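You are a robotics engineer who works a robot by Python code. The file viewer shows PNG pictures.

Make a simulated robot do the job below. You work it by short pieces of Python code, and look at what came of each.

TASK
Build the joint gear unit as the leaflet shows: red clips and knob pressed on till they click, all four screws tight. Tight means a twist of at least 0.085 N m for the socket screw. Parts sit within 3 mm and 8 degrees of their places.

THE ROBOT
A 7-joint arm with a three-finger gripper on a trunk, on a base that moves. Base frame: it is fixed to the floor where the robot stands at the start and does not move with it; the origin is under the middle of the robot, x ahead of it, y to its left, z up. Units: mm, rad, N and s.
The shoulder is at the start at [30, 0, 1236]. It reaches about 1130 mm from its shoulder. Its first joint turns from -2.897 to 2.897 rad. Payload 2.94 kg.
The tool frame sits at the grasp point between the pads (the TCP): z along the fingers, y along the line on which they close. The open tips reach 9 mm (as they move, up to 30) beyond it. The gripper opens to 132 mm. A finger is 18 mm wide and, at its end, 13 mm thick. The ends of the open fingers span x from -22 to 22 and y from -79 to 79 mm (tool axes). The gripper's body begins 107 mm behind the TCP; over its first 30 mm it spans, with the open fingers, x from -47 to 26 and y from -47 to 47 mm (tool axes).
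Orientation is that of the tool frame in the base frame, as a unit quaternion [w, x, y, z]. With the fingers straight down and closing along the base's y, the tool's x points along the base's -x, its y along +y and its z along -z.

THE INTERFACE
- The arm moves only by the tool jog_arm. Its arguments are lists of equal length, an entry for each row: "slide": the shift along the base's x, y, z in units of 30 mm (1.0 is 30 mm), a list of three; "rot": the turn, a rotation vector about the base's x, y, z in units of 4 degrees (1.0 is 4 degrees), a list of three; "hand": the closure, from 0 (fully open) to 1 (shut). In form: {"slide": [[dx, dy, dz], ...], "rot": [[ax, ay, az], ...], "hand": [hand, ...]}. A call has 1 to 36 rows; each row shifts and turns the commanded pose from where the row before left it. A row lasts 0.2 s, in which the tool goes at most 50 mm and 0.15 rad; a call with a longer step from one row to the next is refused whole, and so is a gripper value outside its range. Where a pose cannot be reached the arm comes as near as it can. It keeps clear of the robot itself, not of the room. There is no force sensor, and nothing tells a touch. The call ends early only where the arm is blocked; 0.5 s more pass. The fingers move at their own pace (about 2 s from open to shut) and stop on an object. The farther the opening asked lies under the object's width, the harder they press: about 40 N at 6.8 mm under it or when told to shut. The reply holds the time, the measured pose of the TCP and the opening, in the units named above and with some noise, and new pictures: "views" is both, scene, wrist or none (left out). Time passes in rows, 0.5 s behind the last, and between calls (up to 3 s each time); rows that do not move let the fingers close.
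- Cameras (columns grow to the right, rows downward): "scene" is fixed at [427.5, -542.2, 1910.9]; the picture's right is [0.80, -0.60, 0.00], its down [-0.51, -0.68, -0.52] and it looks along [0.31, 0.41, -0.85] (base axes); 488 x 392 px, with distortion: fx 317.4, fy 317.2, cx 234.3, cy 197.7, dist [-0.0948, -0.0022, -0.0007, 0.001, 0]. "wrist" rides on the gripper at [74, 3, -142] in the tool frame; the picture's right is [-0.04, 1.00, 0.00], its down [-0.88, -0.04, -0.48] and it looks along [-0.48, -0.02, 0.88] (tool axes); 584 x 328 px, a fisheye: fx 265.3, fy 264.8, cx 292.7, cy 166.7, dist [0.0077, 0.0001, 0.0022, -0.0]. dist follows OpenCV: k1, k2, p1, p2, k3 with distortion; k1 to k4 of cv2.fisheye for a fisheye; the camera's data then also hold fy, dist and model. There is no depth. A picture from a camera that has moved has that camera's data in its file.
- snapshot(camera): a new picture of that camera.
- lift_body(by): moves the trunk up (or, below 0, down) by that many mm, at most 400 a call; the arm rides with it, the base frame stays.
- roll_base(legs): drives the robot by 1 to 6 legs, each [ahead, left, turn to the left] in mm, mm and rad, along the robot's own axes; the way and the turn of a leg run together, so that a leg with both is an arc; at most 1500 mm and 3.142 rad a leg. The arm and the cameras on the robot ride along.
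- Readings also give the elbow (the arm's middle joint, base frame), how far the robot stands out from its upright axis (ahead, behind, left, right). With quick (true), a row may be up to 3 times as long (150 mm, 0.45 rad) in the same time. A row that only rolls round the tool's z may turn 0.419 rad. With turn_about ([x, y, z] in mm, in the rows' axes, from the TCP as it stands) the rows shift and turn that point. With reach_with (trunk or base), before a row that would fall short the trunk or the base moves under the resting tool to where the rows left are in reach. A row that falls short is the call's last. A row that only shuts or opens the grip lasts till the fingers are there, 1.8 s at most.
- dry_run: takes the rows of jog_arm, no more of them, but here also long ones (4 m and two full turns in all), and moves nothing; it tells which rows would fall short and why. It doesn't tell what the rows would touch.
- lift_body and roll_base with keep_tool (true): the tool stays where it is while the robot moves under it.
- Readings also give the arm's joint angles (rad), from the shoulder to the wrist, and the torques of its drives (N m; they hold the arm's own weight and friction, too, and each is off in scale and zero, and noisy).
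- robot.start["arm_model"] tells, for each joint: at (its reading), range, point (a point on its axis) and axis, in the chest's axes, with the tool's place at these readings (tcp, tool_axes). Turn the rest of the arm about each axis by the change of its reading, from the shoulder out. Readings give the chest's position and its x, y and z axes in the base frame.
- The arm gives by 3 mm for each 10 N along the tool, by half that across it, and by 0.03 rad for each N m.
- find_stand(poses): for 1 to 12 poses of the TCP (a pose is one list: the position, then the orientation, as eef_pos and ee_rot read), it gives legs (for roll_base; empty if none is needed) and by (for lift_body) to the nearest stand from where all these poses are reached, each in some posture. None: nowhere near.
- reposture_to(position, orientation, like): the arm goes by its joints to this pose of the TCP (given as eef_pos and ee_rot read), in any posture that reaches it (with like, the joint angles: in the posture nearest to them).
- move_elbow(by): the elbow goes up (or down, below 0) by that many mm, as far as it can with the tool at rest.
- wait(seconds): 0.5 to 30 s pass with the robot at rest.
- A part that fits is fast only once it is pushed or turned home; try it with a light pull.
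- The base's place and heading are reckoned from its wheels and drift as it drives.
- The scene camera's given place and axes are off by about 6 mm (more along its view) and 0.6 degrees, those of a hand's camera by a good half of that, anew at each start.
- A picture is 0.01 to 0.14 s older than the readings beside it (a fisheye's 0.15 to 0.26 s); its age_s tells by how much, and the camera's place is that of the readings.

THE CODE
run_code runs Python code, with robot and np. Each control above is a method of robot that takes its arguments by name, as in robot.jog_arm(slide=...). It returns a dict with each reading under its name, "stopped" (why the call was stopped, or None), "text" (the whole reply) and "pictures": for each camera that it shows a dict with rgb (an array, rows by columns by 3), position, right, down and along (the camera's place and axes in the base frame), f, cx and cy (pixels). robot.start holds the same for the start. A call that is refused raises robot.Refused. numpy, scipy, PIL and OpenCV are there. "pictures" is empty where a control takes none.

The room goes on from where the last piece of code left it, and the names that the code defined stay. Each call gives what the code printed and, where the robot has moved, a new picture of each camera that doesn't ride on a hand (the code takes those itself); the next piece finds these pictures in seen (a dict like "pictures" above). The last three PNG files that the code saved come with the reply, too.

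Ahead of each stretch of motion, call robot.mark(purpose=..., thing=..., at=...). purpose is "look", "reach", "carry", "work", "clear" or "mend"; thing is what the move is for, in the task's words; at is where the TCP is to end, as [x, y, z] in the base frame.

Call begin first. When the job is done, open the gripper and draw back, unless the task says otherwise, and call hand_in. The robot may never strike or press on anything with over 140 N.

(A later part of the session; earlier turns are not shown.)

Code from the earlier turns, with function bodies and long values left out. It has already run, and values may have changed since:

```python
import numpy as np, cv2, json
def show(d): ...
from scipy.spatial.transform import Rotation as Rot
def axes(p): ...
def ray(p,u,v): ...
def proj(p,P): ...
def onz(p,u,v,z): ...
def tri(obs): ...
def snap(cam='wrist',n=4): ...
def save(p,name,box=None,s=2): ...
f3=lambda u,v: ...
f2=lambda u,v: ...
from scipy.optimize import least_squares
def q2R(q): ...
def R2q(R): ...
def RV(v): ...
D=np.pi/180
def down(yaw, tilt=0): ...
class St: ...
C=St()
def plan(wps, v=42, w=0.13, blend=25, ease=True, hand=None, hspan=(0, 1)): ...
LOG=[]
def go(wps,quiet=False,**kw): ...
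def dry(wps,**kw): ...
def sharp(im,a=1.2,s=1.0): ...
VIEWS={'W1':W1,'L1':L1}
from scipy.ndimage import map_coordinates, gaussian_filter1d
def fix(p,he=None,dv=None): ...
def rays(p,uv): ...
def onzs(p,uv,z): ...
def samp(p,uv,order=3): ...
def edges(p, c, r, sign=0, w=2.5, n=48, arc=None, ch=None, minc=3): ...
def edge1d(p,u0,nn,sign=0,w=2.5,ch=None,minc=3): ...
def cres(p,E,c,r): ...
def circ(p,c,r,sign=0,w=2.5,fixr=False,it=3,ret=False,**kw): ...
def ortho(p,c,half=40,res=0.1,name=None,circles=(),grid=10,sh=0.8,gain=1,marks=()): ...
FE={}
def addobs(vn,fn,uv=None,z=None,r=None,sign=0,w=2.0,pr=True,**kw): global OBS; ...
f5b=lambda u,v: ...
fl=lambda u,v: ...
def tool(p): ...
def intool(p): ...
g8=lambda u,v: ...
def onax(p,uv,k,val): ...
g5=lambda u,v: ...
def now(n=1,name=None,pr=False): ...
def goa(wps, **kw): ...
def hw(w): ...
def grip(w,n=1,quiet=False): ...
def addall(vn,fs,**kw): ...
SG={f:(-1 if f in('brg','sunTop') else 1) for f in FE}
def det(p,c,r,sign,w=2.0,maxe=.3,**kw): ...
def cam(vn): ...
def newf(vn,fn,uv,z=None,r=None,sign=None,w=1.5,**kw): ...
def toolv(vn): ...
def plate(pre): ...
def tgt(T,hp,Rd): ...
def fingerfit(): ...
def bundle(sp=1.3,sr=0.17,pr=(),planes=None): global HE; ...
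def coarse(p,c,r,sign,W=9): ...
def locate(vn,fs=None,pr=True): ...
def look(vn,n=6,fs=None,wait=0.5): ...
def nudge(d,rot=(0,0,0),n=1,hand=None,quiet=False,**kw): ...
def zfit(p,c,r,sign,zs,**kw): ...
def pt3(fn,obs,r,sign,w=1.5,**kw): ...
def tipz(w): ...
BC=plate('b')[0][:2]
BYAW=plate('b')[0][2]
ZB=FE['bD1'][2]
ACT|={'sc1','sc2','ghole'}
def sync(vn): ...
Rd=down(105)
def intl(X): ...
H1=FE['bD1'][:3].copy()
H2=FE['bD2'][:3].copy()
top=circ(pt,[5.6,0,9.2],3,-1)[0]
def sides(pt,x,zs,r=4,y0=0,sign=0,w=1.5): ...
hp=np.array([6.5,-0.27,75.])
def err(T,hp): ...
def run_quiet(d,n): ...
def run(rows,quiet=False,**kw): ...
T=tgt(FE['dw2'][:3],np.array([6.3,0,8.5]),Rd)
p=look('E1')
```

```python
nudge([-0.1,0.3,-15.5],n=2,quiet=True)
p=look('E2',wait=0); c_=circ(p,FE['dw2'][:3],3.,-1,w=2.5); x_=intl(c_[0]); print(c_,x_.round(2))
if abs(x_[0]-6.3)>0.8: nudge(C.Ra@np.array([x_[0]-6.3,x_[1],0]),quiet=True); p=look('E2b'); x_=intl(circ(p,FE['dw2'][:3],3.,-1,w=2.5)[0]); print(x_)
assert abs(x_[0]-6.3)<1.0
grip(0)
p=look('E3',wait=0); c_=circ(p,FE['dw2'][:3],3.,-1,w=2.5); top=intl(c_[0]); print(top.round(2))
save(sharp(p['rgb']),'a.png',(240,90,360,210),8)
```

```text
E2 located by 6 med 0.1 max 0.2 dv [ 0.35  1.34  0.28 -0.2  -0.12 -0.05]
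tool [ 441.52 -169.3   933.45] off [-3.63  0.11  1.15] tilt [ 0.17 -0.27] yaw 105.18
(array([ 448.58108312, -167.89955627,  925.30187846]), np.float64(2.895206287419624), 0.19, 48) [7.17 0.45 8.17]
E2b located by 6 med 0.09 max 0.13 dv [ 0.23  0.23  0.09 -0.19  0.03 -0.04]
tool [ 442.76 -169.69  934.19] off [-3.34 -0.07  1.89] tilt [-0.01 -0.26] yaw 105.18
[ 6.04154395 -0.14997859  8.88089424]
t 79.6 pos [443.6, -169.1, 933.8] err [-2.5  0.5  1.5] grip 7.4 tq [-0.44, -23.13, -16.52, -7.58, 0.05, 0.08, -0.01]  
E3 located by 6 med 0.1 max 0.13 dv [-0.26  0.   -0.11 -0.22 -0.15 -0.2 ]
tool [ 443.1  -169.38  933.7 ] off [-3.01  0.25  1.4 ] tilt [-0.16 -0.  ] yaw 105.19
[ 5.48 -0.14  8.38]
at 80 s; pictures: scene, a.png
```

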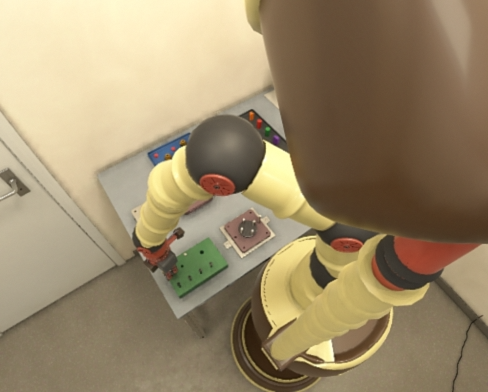

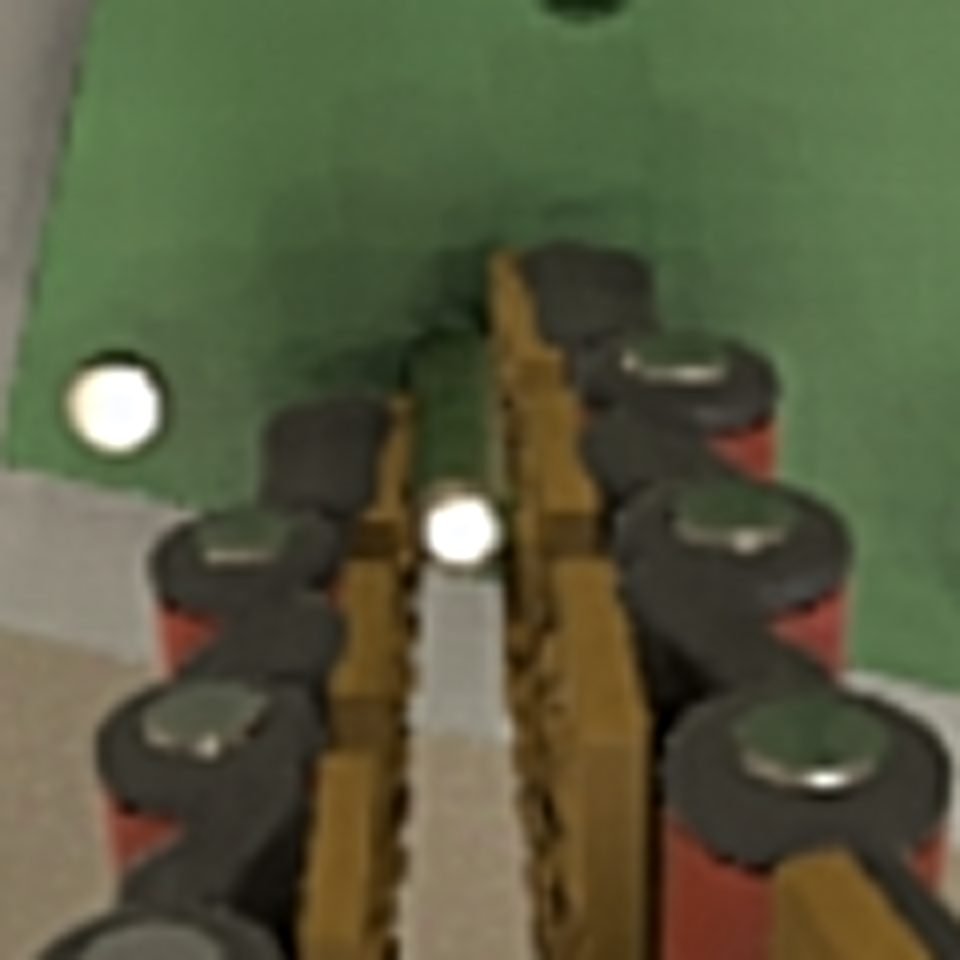

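```python
hp=np.array([6.0,-0.2,74.5]); T=tgt(H2+[0,0,8],hp,Rd)
robot.mark(purpose='carry',thing='second dowel pin',at=list(T-[0,0,20]))
P0=C.p.copy(); C.e=np.array([-1.8,0.2,2.0])
go([(P0+[0,0,65],C.R),([T[0]-C.e[0],T[1]-C.e[1],995],C.R),(T-C.e,C.eR.T@Rd)],v=38,blend=20)
p=look('E4'); save(p,'b.png',None,2)
save(sharp(p['rgb']),'a.png',(240,60,360,190),8)
pt=intool(VIEWS['E4']); top=circ(pt,top,3,-1)[0]; print(top)
for z in (72,74,76): print(z,circ(pt,[5.8,0,z],4,-1,w=2.5,fixr=True,arc=[(-70,71)],n=24))
print(sides(pt,5.8,[50,55,60,65]))
```

```text
t 82.8 pos [688.9, -188.9, 963.7] err [-3.3  0.8  1.3] grip 7.4 tq [0.3, -14.25, -13.6, -6.25, 0.12, 0.0, -0.03]  
E4 located by 22 med 0.11 max 0.38 dv [ 1.35 -0.3  -0.4   0.09  0.04 -0.06]
tool [ 689.11 -189.67  963.54] off [-3.13  0.08  1.17] tilt [0.12 0.02] yaw 105.21
[ 5.50189492 -0.03345623  8.38323117]
72 (array([ 5.67673271, -0.5419637 , 72.        ]), 4, 0.2, 7)
74 (array([ 5.00867411, -0.52225183, 74.        ]), 4, 0.18, 7)
76 (array([ 4.35573832, -0.52627985, 76.        ]), 4, 0.2, 7)
[[50.   -0.54  7.38]
 [55.   -0.2   8.24]
 [60.   -0.4   7.84]
 [65.   -0.41  8.66]]
at 83 s; pictures: scene, b.png, a.png
```

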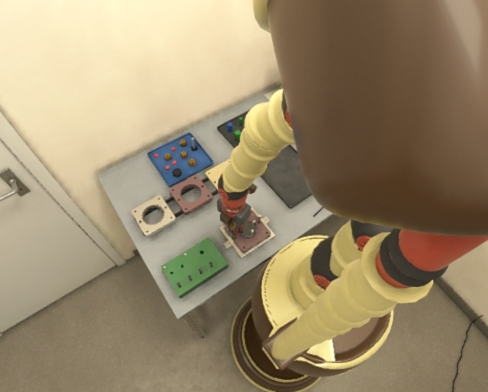

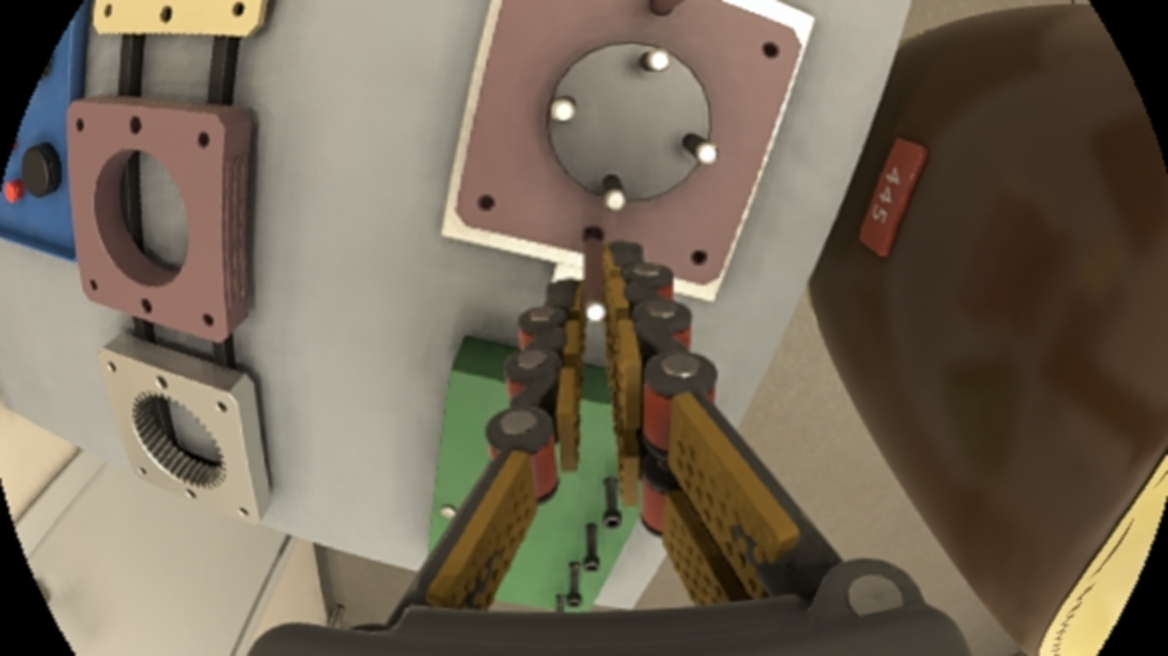

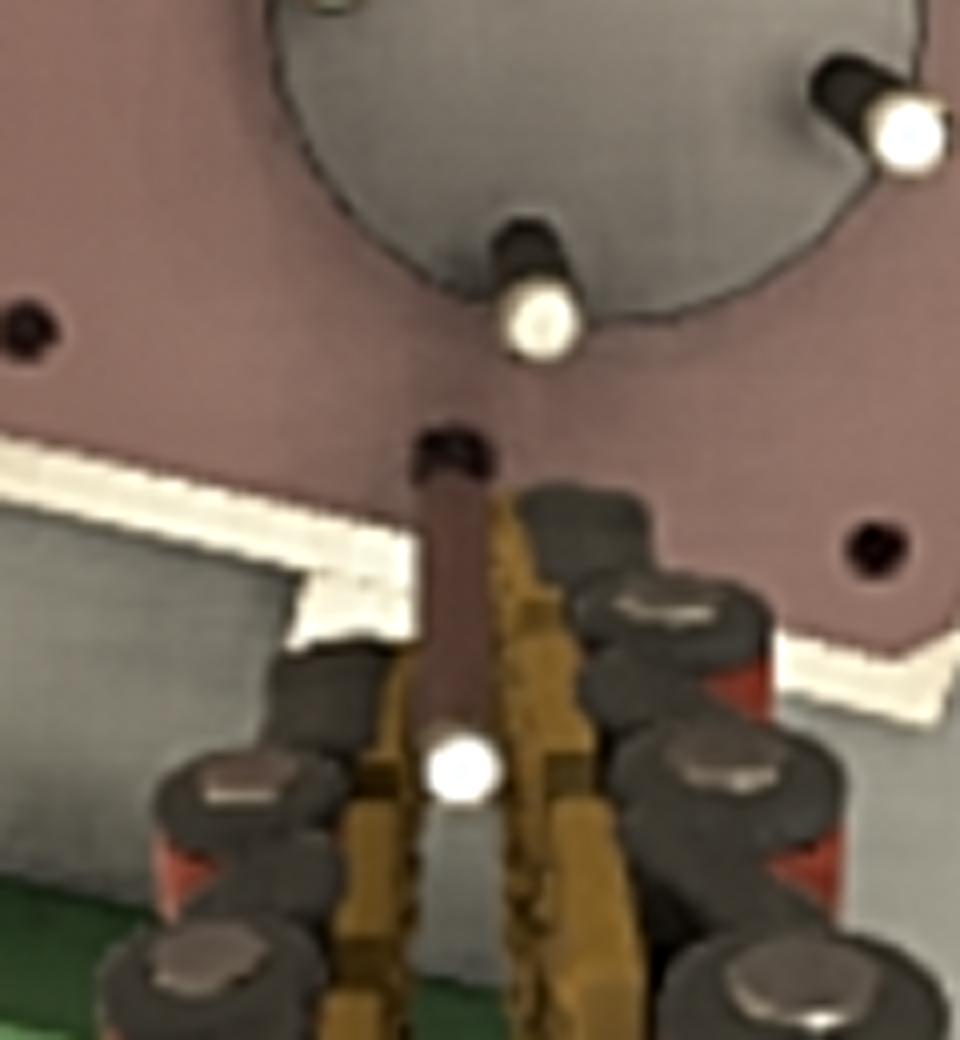

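```python
hp=np.array([5.55,-0.35,73.4])
def rowsd(ds,rots=None,hands=None):
    ds=np.array(ds,float); n=len(ds)
    return dict(slide=(ds/30).tolist(),rot=(np.zeros((n,3)) if rots is None else np.array(rots,float)/4).tolist(),hand=[C.h]*n if hands is None else list(hands))
def hover(T,hp,gap,name,tol=0.5,fs=None,maxit=3):
    for i in range(maxit):
        d=C.P+C.Ra@hp-np.array(T)
        if np.hypot(d[0],d[1])<tol and d[2]<gap+1.5: break
        mv=-d+[0,0,gap]
        if i and d[2]<gap+1: mv[2]=0
        nudge(mv,n=max(1,int(np.linalg.norm(mv)/12+.7)),quiet=True); look(name+'_%d'%i,fs=fs); err(T,hp)
    return C.P+C.Ra@hp-np.array(T)
ACT-={'bD1'}
d=hover(H2,hp,1.5,'E5',tol=.7)
robot.mark(purpose='work',thing='second dowel pin',at=[691,-189,943])
run(rowsd([[-d[0],-d[1],-d[2]],[0,0,-3],[0,0,-4],[0,0,-4],[0,0,-3.5]]))
p=look('E6'); d=err(H2,hp); print(circ(intool(VIEWS['E6']),top,3,-1))
```

```text
E5_0 located by 19 med 0.08 max 0.39 dv [ 0.2  -0.2  -0.41  0.02  0.06 -0.  ]
tool [ 691.13 -189.49  956.87] off [-2.76  0.2   1.27] tilt [ 0.1  -0.02] yaw 105.24
  err [0.35 0.08 1.6 ] tool axes [ 0.36  0.01 -1.6 ]
t 86.5 pos [690.6, -188.7, 941.3] err [-2.9  1.1  1.8] grip 7.4 tq [0.09, -15.56, -13.64, -5.31, -0.02, 0.03, -0.01]  
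E6 located by 17 med 0.09 max 0.26 dv [ 1.24 -0.68 -1.21  0.07  0.01 -0.01]
tool [ 690.85 -189.27  941.51] off [-2.69  0.51  2.01] tilt [-0.02  0.02] yaw 105.24
  err [ -0.1    0.36 -13.77] tool axes [ 0.01 -0.36 13.77]
(array([ 5.54759679, -0.02416307,  8.38323117]), np.float64(2.7877516340865283), 0.13, 48)
at 87 s; pictures: scene
```

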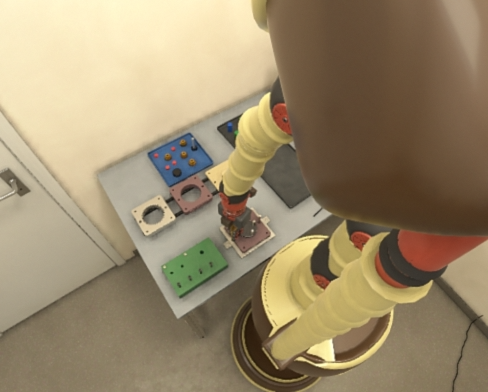

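```python
nudge([0,0,-4],n=1)
p=look('E7',wait=0); d=err(H2,hp); print(circ(intool(VIEWS['E7']),top,3,-1))
# ring gear geometry
rx=plate('rg')[0]; print(rx); ZR=FE['rgD1'][2]
def side_fit(p,c,yaw,z,half,ax,sg,span=40,sign=0,w=2.5):
    R2=RV([0,0,yaw*D]); t=np.linspace(-span,span,21); n=R2[:,ax]*sg; tt=R2[:,1-ax]
    X=np.array([c[0],c[1],z])+half*n+t[:,None]*tt; u=proj(p,X); tg=proj(p,X+.1*tt)-u; nn=np.stack([tg[:,1],-tg[:,0]],1); nn/=np.linalg.norm(nn,axis=1)[:,None]
    nn*=np.sign((nn*(proj(p,X+.1*n)-u)).sum(1))[:,None]
    E=edge1d(p,u,nn,sign,w); 
    if len(E)<5: return None
    Y=(onzs(p,E,z)-[c[0],c[1],z])@n; return round(float(np.median(Y)),2),round(float(Y.std()),2),len(Y)
for nm,vn,pre in (('ring','D1','rg'),('cover','T2','cv'),('spacer','B1','sp')):
    x=plate(pre)[0]; z=FE[pre+'D1'][2]
    print(nm,x.round(2),round(z,2),[side_fit(cam(vn),x,x[2],z,60.5,ax,sg,span=35) for ax in(0,1) for sg in(1,-1)])
print('table',tri([(cam('D1'),*f3(1143,543)),(cam('D1'),*f3(1143,543))]) if 0 else '')
print('corner',tri([(cam('C1'),*f3(1402,416)),(cam('E1'),*f2(788,391)),(cam('C4'),*f3(1503,676))]))
save(sharp(VIEWS['B1']['rgb']),'a.png',(30,0,210,310),4)
```

```text
t 87.5 pos [690.4, -189.2, 940.8] err [-3.1  0.6  5.3] grip 7.4 tq [-0.62, -11.47, -10.53, -4.47, -0.06, 0.16, -0.07]  
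E7 located by 17 med 0.1 max 0.2 dv [ 1.41  0.24 -1.32 -0.13  0.12 -0.  ]
tool [ 690.79 -189.44  940.86] off [-2.75  0.34  5.37] tilt [0.01 0.08] yaw 105.19
  err [ -0.12   0.26 -14.41] tool axes [-0.06 -0.26 14.41]
(array([ 5.56816861, -0.02118712,  8.38323117]), np.float64(2.7800091076329987), 0.14, 48)
[508.19595008  59.86813001  -2.24614307  48.89893056  51.88011383]
ring [508.2   59.87  -2.25  48.9   51.88] 891.16 [(61.81, 0.17, 21), (61.68, 1.0, 20), (62.32, 0.32, 21), (61.92, 0.19, 21)]
cover [827.69  47.43  -2.23  48.97  51.98] 875.68 [(61.82, 0.14, 21), (62.05, 0.13, 21), (61.98, 0.17, 21), (61.92, 0.17, 21)]
spacer [667.94  53.58  -2.2   48.94  51.92] 893.46 [(61.59, 0.13, 21), (62.74, 0.54, 21), (62.7, 0.42, 21), (61.55, 0.25, 21)]
table 
corner (array([ 386.40727145, -294.86460193,  859.29663864]), [0.20565412043633913, 0.24263962152012775, 0.10120272981176937])
at 88 s; pictures: scene, a.png
```

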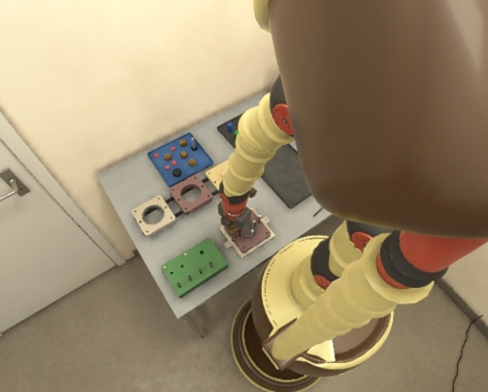

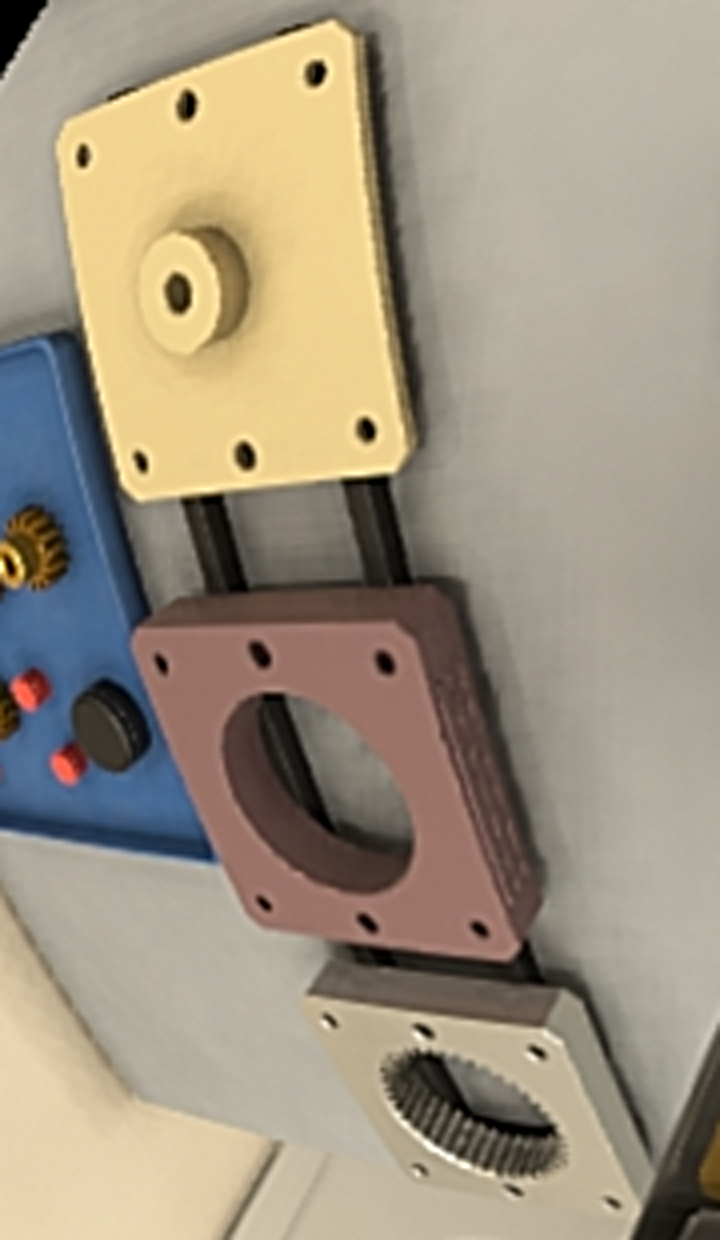

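```python
robot.mark(purpose='clear',thing='second dowel pin',at=[691,-189,985])
run(rowsd([[0,0,3.5],[0,0,0]],hands=[C.h,hw(22)]),quiet=True)
ACT-={'bD2'}
C.e=np.array([-2.3,0,2.0]); Rd=down(90+rx[2])
robot.mark(purpose='reach',thing='ring gear',at=[rx[0],rx[1],886])
goa([([691,-189.4,990],down(105)),([rx[0]+10,rx[1]-15,985],Rd),([rx[0],rx[1],925],Rd)],v=36,blend=35,hand=0,hspan=(0.15,1))
p=look('R1'); d=err([rx[0],rx[1],ZR],np.array([0,0,-5.])); save(p,'a.png',None,3); print(C.last['grip_width'])
```

```text
t 91.5 pos [507.5, 60.8, 923.3] err [-3.   0.9  0.3] grip 131.6 tq [0.22, -32.49, -19.5, -9.77, 0.12, 0.15, -0.11]  
R1 located by 7 med 0.21 max 1.17 dv [ 1.36  1.16 -1.79 -0.11  0.01 -0.05]
tool [509.11  60.14 923.22] off [-1.39  0.27  0.22] tilt [ 0.14 -0.16] yaw 87.48
  err [ 0.9   0.28 37.07] tool axes [  0.98  -0.22 -37.06]
131.6
at 92 s; pictures: scene, a.png
```

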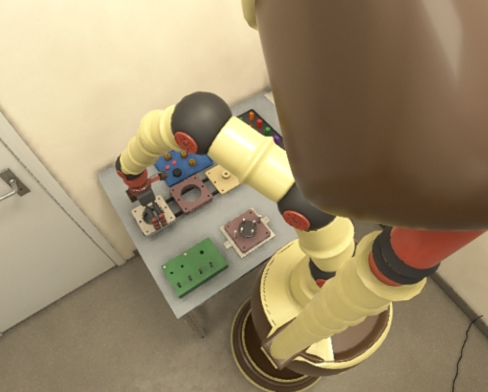

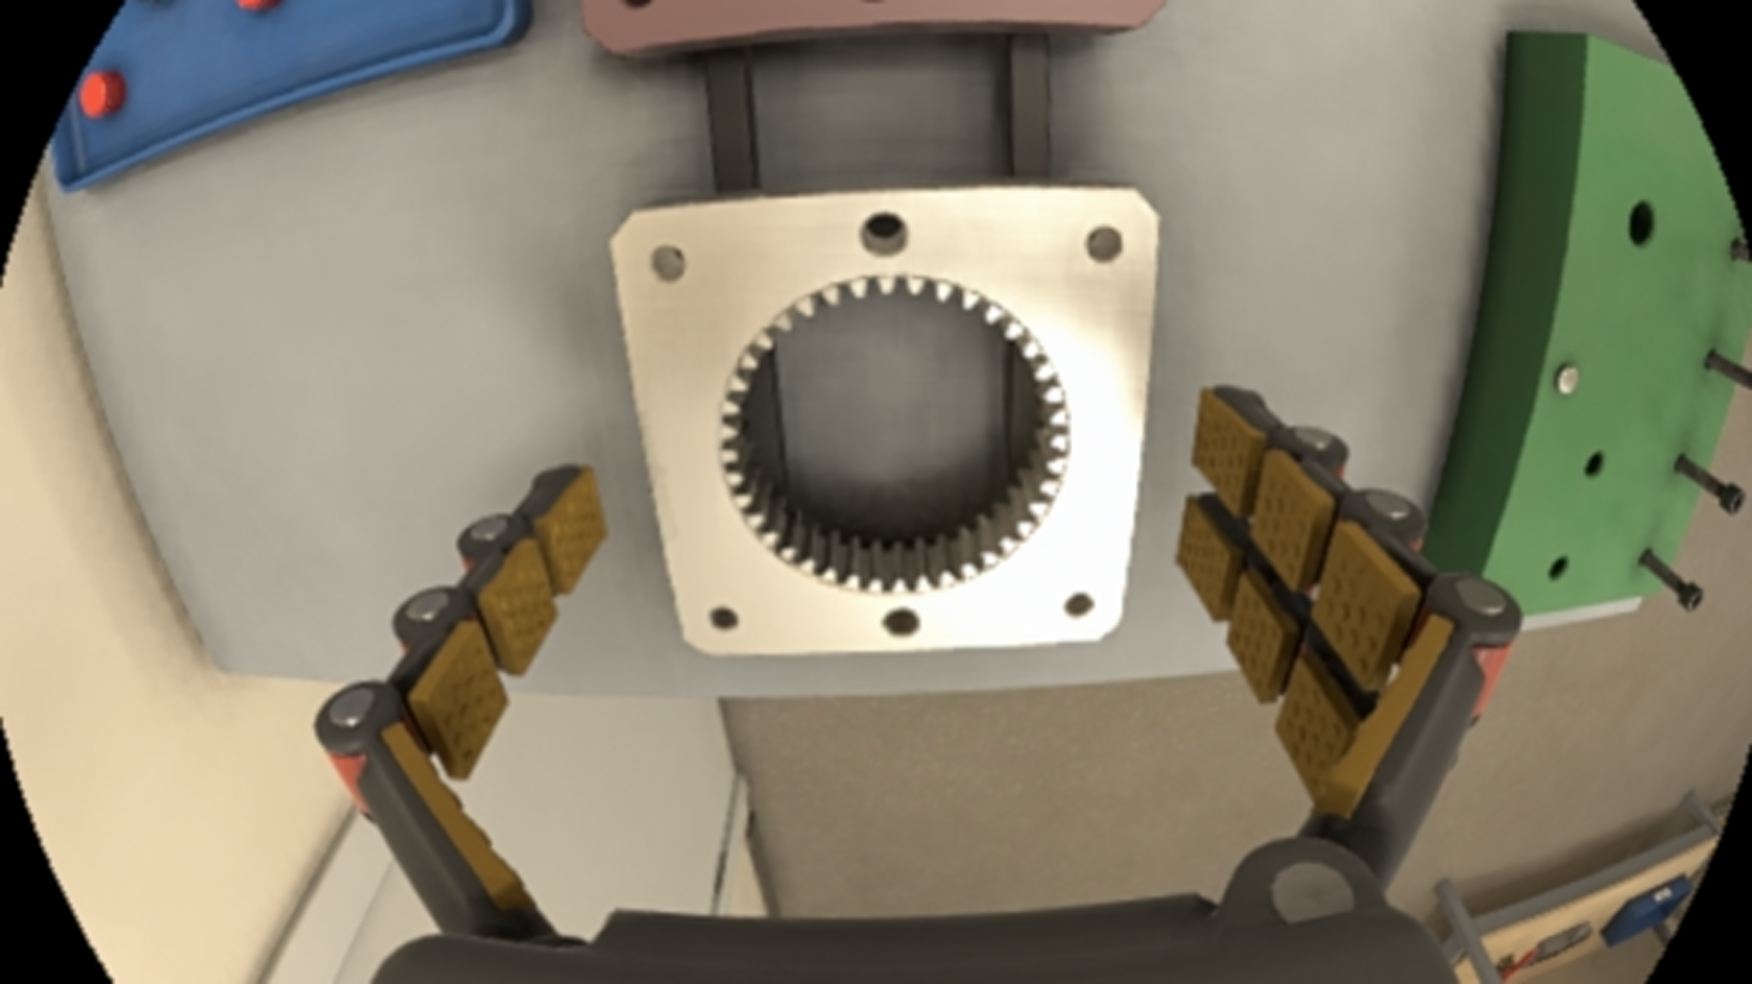

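```python
def teeth(p,c,r,ns,ch=None,arc=None):
    a=np.linspace(0,2*np.pi,720,endpoint=False); I=0
    for rr in np.atleast_1d(r):
        v=samp(p,proj(p,np.array(c)+rr*np.stack([np.cos(a),np.sin(a),0*a],1))); I=I+(v.mean(1) if ch is None else v@np.array(ch,float))
    I=I-gaussian_filter1d(I,720/max(ns)*.8,mode='wrap')
    w=np.ones(720) if arc is None else np.any([((a/D-a0)%360)<(a1-a0) for a0,a1 in arc],0)*1.
    F=[(I*w*np.exp(1j*n*a)).sum()/w.sum()/np.size(r) for n in ns]
    return [(n,round(abs(f),1),round(float(np.angle(f)/D/n),2)) for n,f in zip(ns,F)]
RCOR=np.mean([circ(p,FE['rg'+k][:3],3.6,1)[0] for k in 'ABCE'],0); print(RCOR)
print(teeth(p,[*RCOR[:2],ZR-.5],[39.5,40.5],[38,39,40,41,42]))
for arc in ([(-45,45)],[(45,135)],[(135,225)],[(225,315)]): print(arc,teeth(p,[*RCOR[:2],ZR-.5],[39.5,40.5],[40],arc=arc))
ortho(p,[*RCOR[:2],ZR],half=65,res=.12,name='a.png',circles=[(*RCOR[:2],38),(*RCOR[:2],42.5)])
nudge([-d[0],-d[1],-d[2]],rot=[0,0,.25],n=3,quiet=True)
grip(115)
p=look('R2',wait=0); save(p,'b.png',None,2)
```

```text
[508.25097977  59.76352415 891.15415352]
[(38, np.float64(1.4), 0.09), (39, np.float64(6.0), 0.77), (40, np.float64(40.4), -2.34), (41, np.float64(2.0), 0.79), (42, np.float64(2.2), -4.03)]
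[(-45, 45)] [(40, np.float64(37.0), -2.12)]
[(45, 135)] [(40, np.float64(37.8), -2.4)]
[(135, 225)] [(40, np.float64(45.0), -2.55)]
[(225, 315)] [(40, np.float64(42.9), -2.27)]
t 94.7 pos [507.8, 59.7, 887.0] err [-1.8  0.1  1.1] grip 123.4 tq [0.06, -32.61, -20.23, -10.64, 0.48, 0.44, -0.34]  
R2 located by 4 med 0.12 max 0.4 dv [ 1.61  1.49 -2.84 -0.46  0.02 -0.08]
tool [507.96  59.61 885.49] off [-1.63  0.02 -0.45] tilt [ 0.26 -0.52] yaw 87.45
at 95 s; pictures: scene, a.png, b.png
```

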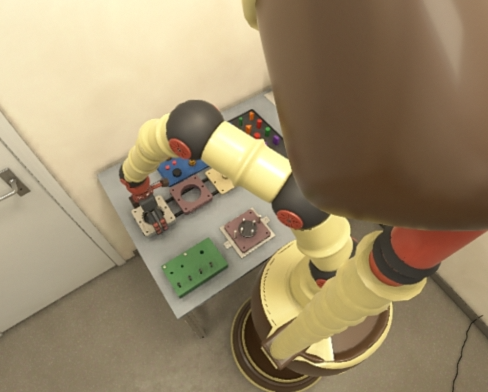

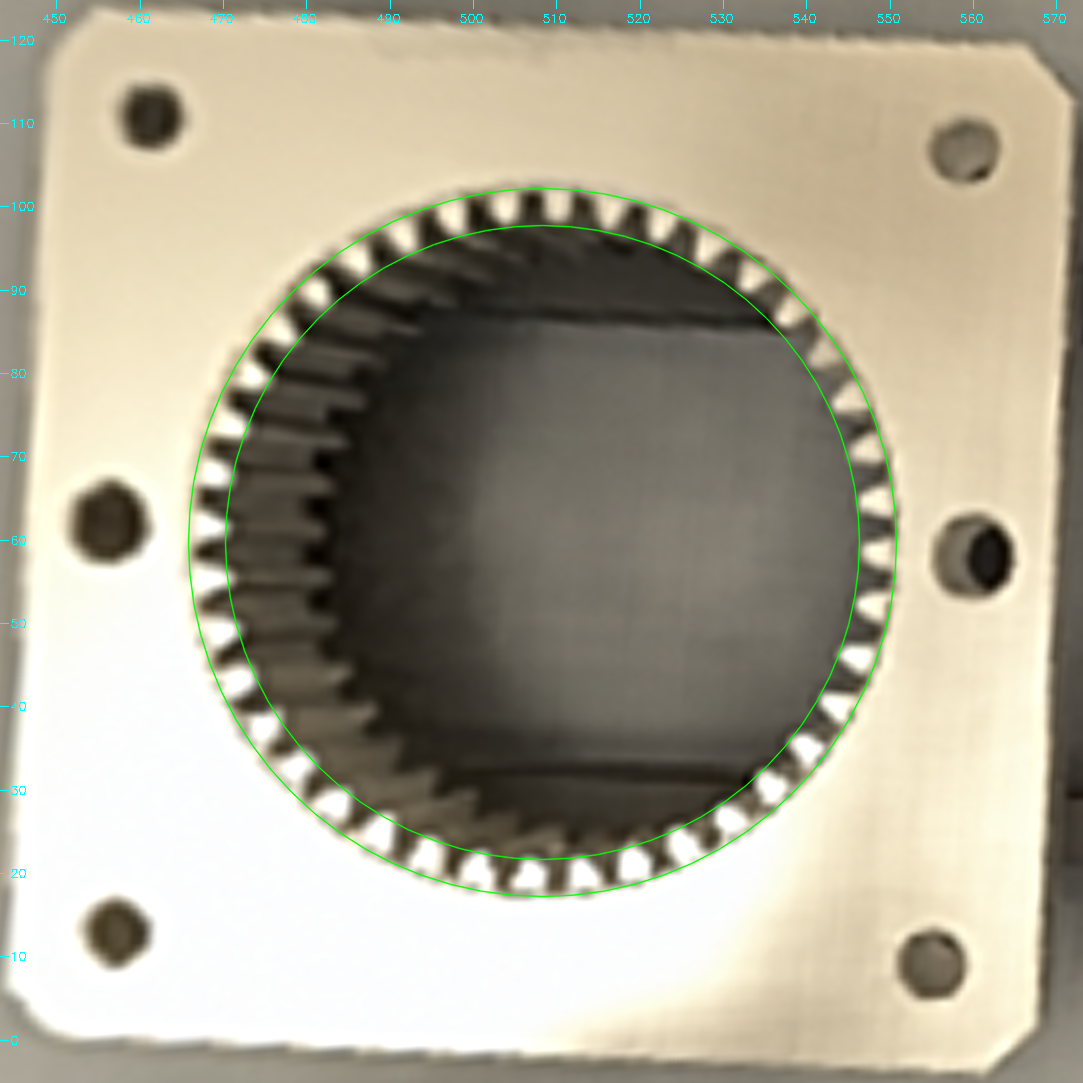

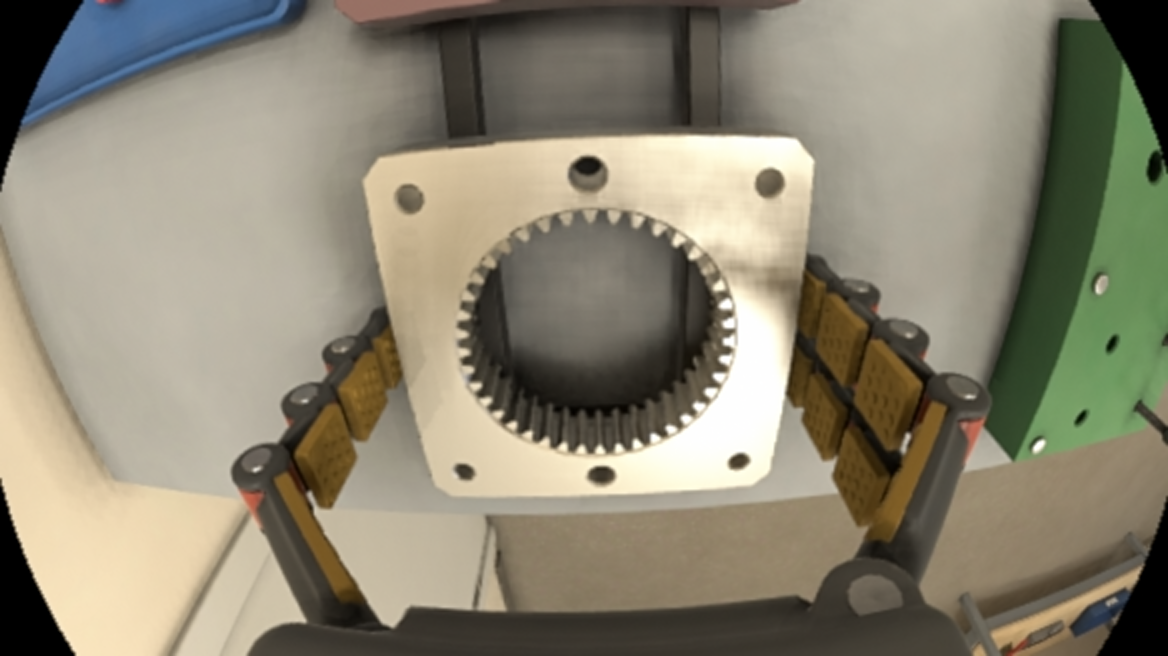

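```python
for f in [f for f in ACT if f.startswith('rg')]: ACT.discard(f)
ZP=ZB+38.8
for nm,a in (('cE',0),('cN',90),('cW',180),('cS',270)):
    X=np.r_[BC+26*np.array([np.cos((a+BYAW)*D),np.sin((a+BYAW)*D)]),ZP]; o=[]
    for v in('E4','E6','E7','C8','D4','D7'):
        d_=det(cam(v),X,3.3,-1,w=2.5,maxe=.4)
        if d_ is not None and np.linalg.norm(d_[1]-X)<2: o.append((cam(v),*d_[0]))
    Y,e=tri(o); print(nm,len(o),(Y-X).round(2),np.round(e,2)); FE[nm]=np.r_[Y,3.3]; SG[nm]=-1
robot.mark(purpose='carry',thing='ring gear',at=[*BC,898])
P0=C.p.copy(); C.e=np.array([-2.0,0,1.0]); Rd=down(90+BYAW)
go([(P0+[0,0,85],C.R),(np.r_[BC,985]-C.e,C.eR.T@Rd)],v=36,blend=35)
p=look('R3'); save(p,'a.png',None,3)
```

```text
cE 3 [ 0.77 -0.69  2.09] [0.39 0.3  0.79]
cN 5 [ 1.2  -0.28  1.66] [0.19 0.55 0.44 0.5  0.61]
cW 2 [ 1.15 -0.2   2.  ] [0.26 0.29]
cS 2 [ 0.77 -0.14  1.73] [0.41 0.5 ]
t 98.0 pos [747.6, -189.0, 984.8] err [-2.8  0.8  0.8] grip 123.4 tq [-0.82, -14.73, -15.48, -7.53, -0.09, 0.05, -0.01]  
R3 located by 17 med 0.08 max 1.01 dv [ 0.51 -0.71 -0.33  0.03 -0.   -0.05]
tool [ 747.52 -189.56  984.55] off [-2.91  0.19  0.55] tilt [-0.17  0.53] yaw 88.12
at 99 s; pictures: scene, a.png
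```

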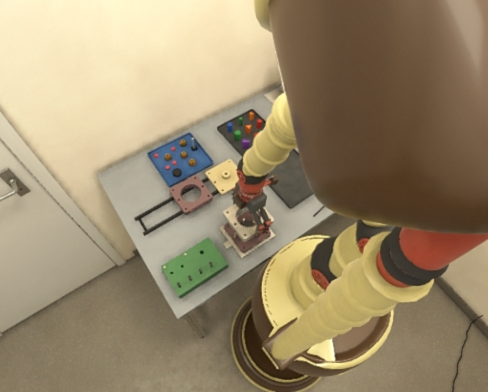

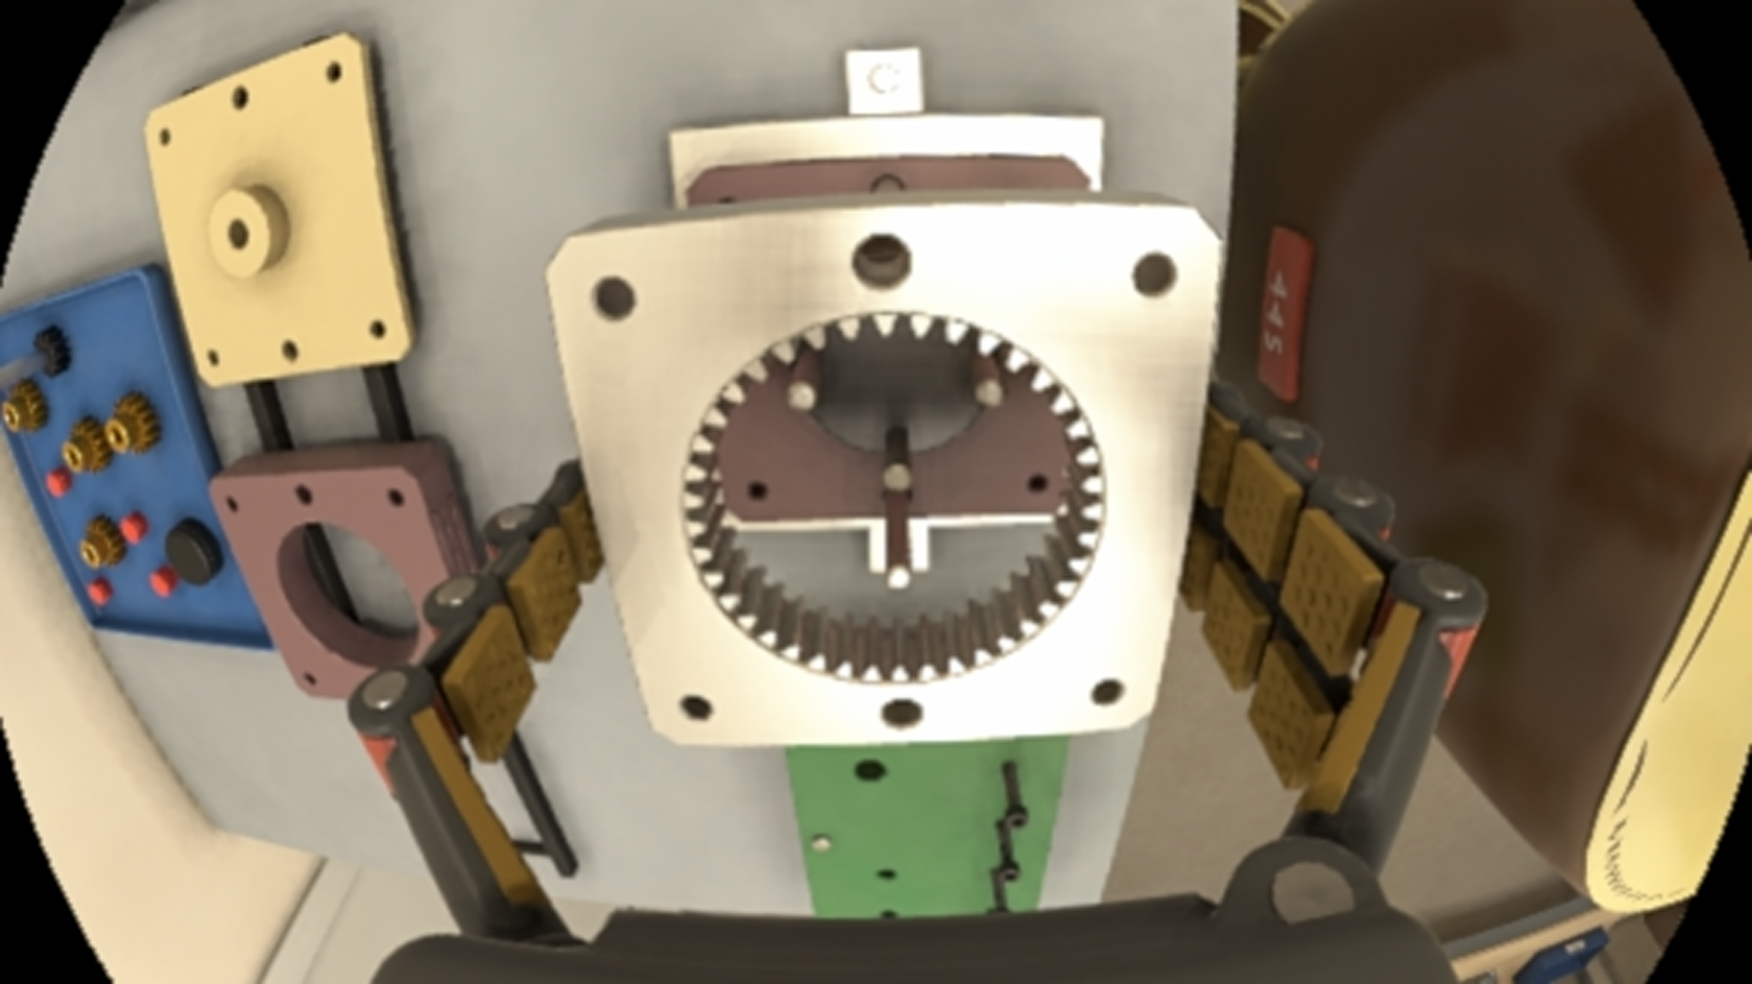

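```python
HOLES={'A':(49,49,3.6),'B':(49,-49,3.6),'C':(-49,49,3.6),'E':(-49,-49,3.6),'D1':(52,0,4.5),'D2':(-52,0,4.5)}
def fitplate(pt,x0,pr=True,keys=HOLES):
    # pose (x,y,z,rotvec deg) of the plate's top face in the frame of pt
    x=np.array(x0,float)
    for w in(3.5,1.5):
        L=[];U=[]
        for k in keys:
            a,b,r=HOLES[k]; X=x[:3]+RV(x[3:]*D)@[a,b,0]; d_=det(pt,X,r,1,w,maxe=.4)
            if d_ is not None: L.append([a,b,0]); U.append(d_[0])
        L=np.array(L,float);U=np.array(U)
        s=least_squares(lambda x:np.r_[(proj(pt,x[:3]+L@RV(x[3:]*D).T)-U).ravel(),(x[3:5]-x0[3:5])*.1],x,loss='soft_l1',f_scale=.2); x=s.x
    if pr: print('plate',x.round(2),len(L),np.abs(s.fun).max().round(2))
    return x
xp=fitplate(intool(VIEWS['R3']),np.array([0,0,-5.5,0,0,0.]))
ZD=ZB+50.8
print('dowel2 top',circ(p,[*H2[:2],ZD],3,-1,w=2.5)[0]-H2)
def plate_goal(xp,thick,yaw):
    # tool orientation that levels the plate with its axis at yaw; point = centre of its underside in the tool
    Rp=RV(xp[3:]*D); return down(90+yaw)@Rp.T, xp[:3]+Rp@[0,0,thick]
Rd,hp=plate_goal(xp,22,BYAW)
goa([(tgt([*BC,ZD+4],hp,Rd),Rd)],v=22)
p=look('R4'); d=err([*BC,ZD],hp); print((Rot.from_matrix(Rd@C.Ra.T).as_rotvec()/D).round(2)); save(p,'a.png',None,3)
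```

```text
plate [ 0.1  -0.38 -5.06 -0.03 -0.07 -0.23] 5 0.03
dowel2 top [-0.63290016  0.39128186 50.74837906]
t 99.6 pos [748.6, -189.6, 952.5] err [-2.6  0.7 -0.5] grip 123.4 tq [0.23, -15.52, -15.93, -6.97, 0.09, 0.26, -0.06]  
R4 located by 14 med 0.1 max 1.36 dv [-0.37 -0.7  -1.37  0.03 -0.02 -0.09]
tool [ 748.21 -189.81  953.39] off [-3.02  0.5   0.37] tilt [0.28 0.19] yaw 87.61
  err [-0.05  0.36  3.82] tool axes [-0.04 -0.37 -3.82]
[-0.16  0.21 -0.03]
at 100 s; pictures: scene, a.png
```

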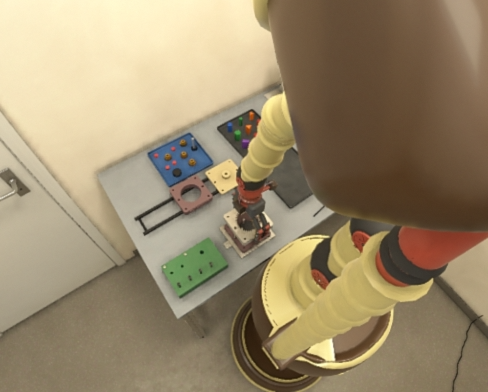

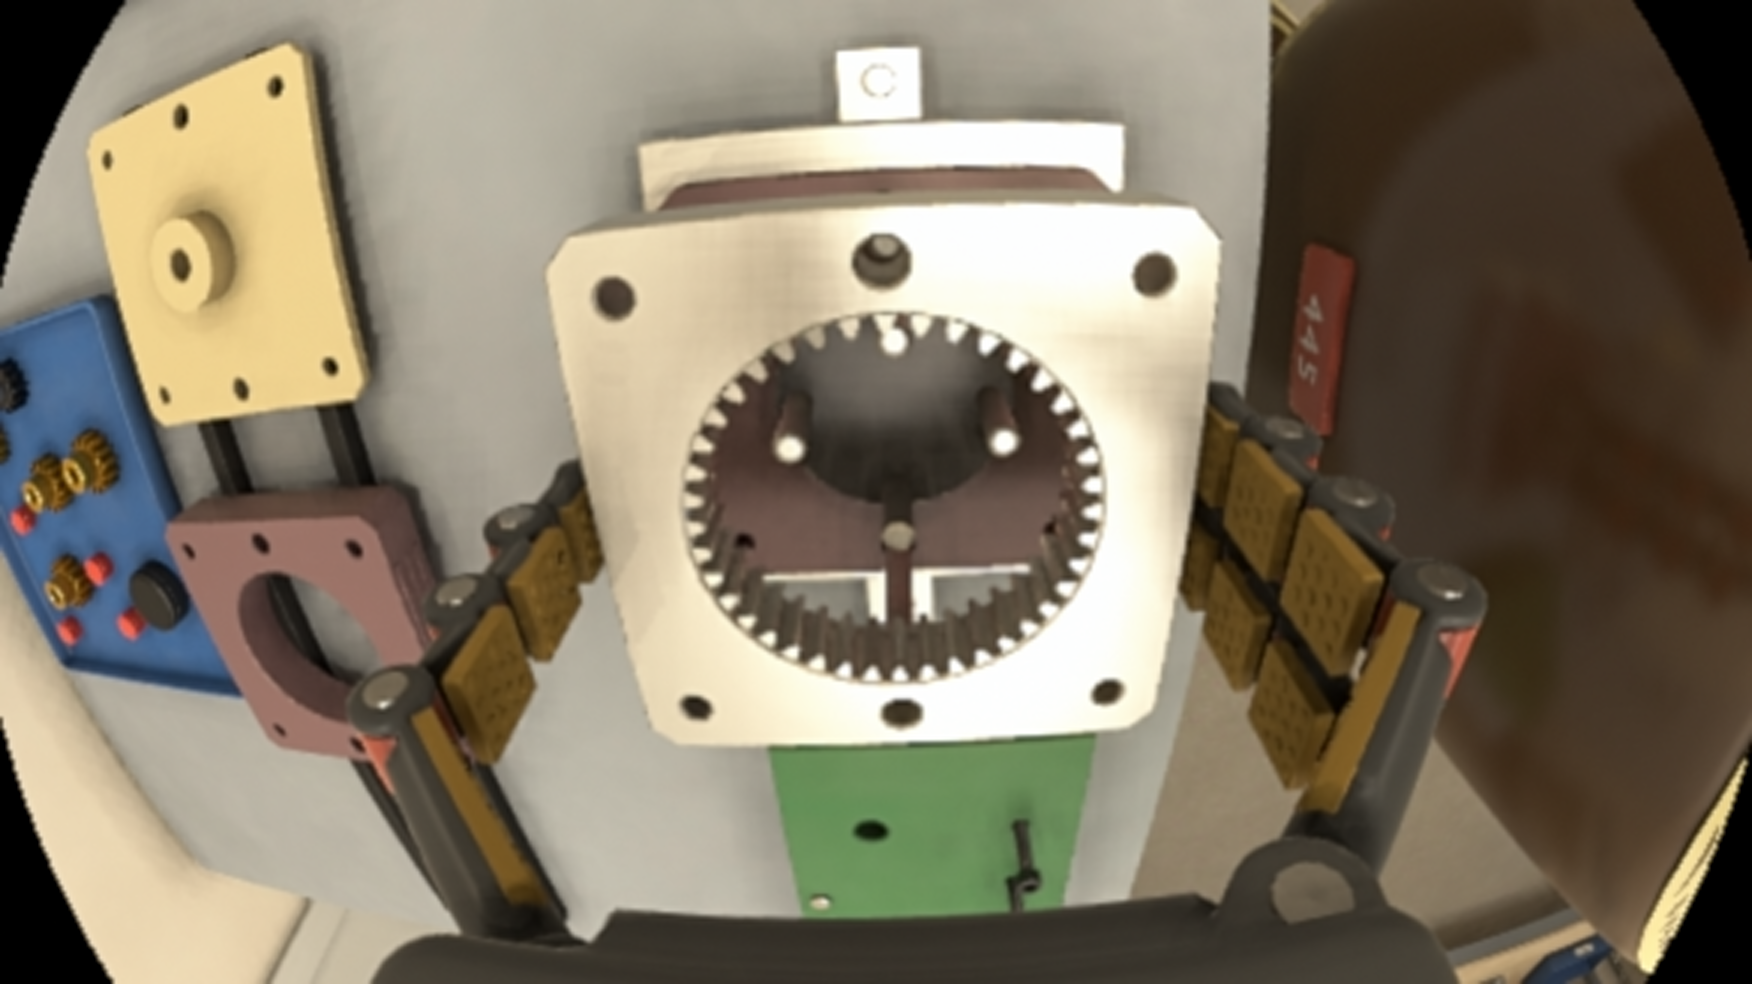

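```python
print('dowel1 top',circ(p,[*H1[:2],ZD],3,-1,w=2.,arc=[(90,270)],fixr=True)[0]-H1)
robot.mark(purpose='work',thing='ring gear',at=[*BC,898])
run(rowsd([[0,-.2,-3],[0,0,-3],[0,0,-4]],rots=[[-.1,.15,0],[0,0,0],[0,0,0]]))
p=look('R5',wait=0); d=err([*BC,ZD],hp); fitplate(intool(VIEWS['R5']),xp); save(sharp(p['rgb']),'a.png',(180,50,420,260),4)
```

```text
dowel1 top [-0.77853903 -0.52638308 50.8       ]
t 101.5 pos [747.8, -189.9, 943.4] err [-3.4  0.6  0.4] grip 123.4 tq [0.04, -16.57, -15.6, -6.25, 0.01, 0.28, -0.03]  
R5 located by 13 med 0.11 max 0.46 dv [-0.57 -2.6   1.12  0.29 -0.21  0.02]
tool [ 748.68 -190.2   945.55] off [-2.55  0.31  2.53] tilt [ 0.18 -0.1 ] yaw 87.64
  err [ 0.39 -0.12 -4.02] tool axes [0.38 0.09 4.02]
plate [ 0.12 -0.38 -5.06 -0.03 -0.12 -0.22] 5 0.04
at 102 s; pictures: scene, a.png
```

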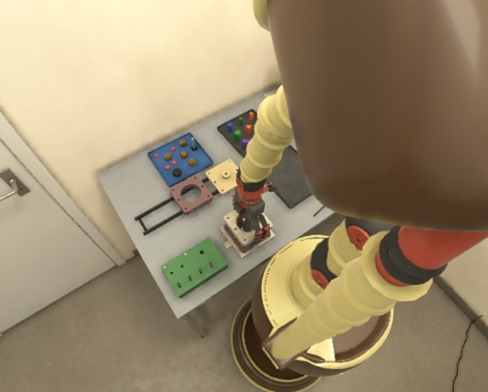

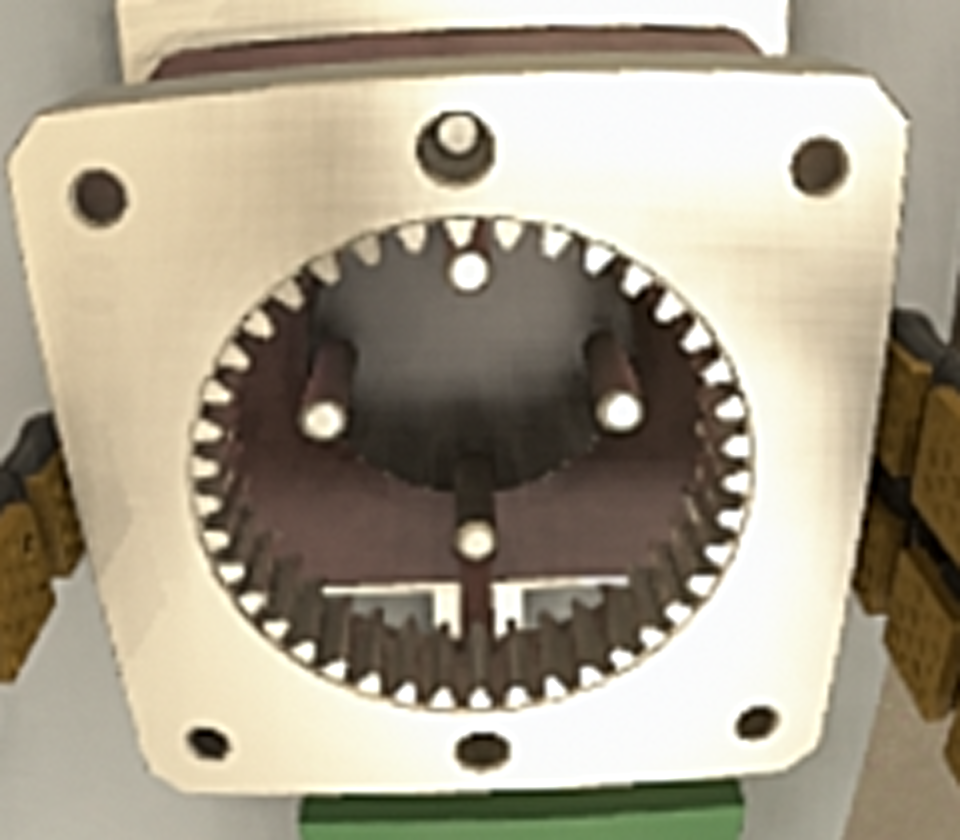

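```python
r=nudge([0,0,-20],n=3)
assert r['eef_pos'][2]-C.p[2]<4
r=nudge([0,0,-28],n=4)
p=look('R6'); d=err([*BC,ZB],hp); fitplate(intool(VIEWS['R6']),xp); save(p,'a.png',None,3)
```

```text
t 102.6 pos [749.5, -189.6, 924.5] err [-1.7  0.9  1.5] grip 123.4 tq [0.05, -18.08, -14.84, -5.27, 0.1, 0.13, -0.01]  
t 104.0 pos [749.1, -188.9, 898.6] err [-2.1  1.6  3.6] grip 123.4 tq [-0.19, -16.11, -12.42, -3.77, -0.14, -0.51, 0.28]  
R6 located by 12 med 0.1 max 0.19 dv [-0.33 -0.22 -0.14 -0.03 -0.04 -0.  ]
tool [ 748.78 -190.6   899.43] off [-2.45 -0.08  4.42] tilt [ 0.01 -0.16] yaw 87.66
  err [ 0.44 -0.53  0.66] tool axes [ 0.46  0.51 -0.66]
plate [-0.   -0.25 -4.97  0.18 -0.12 -0.07] 4 0.1
at 105 s; pictures: scene, a.png
```

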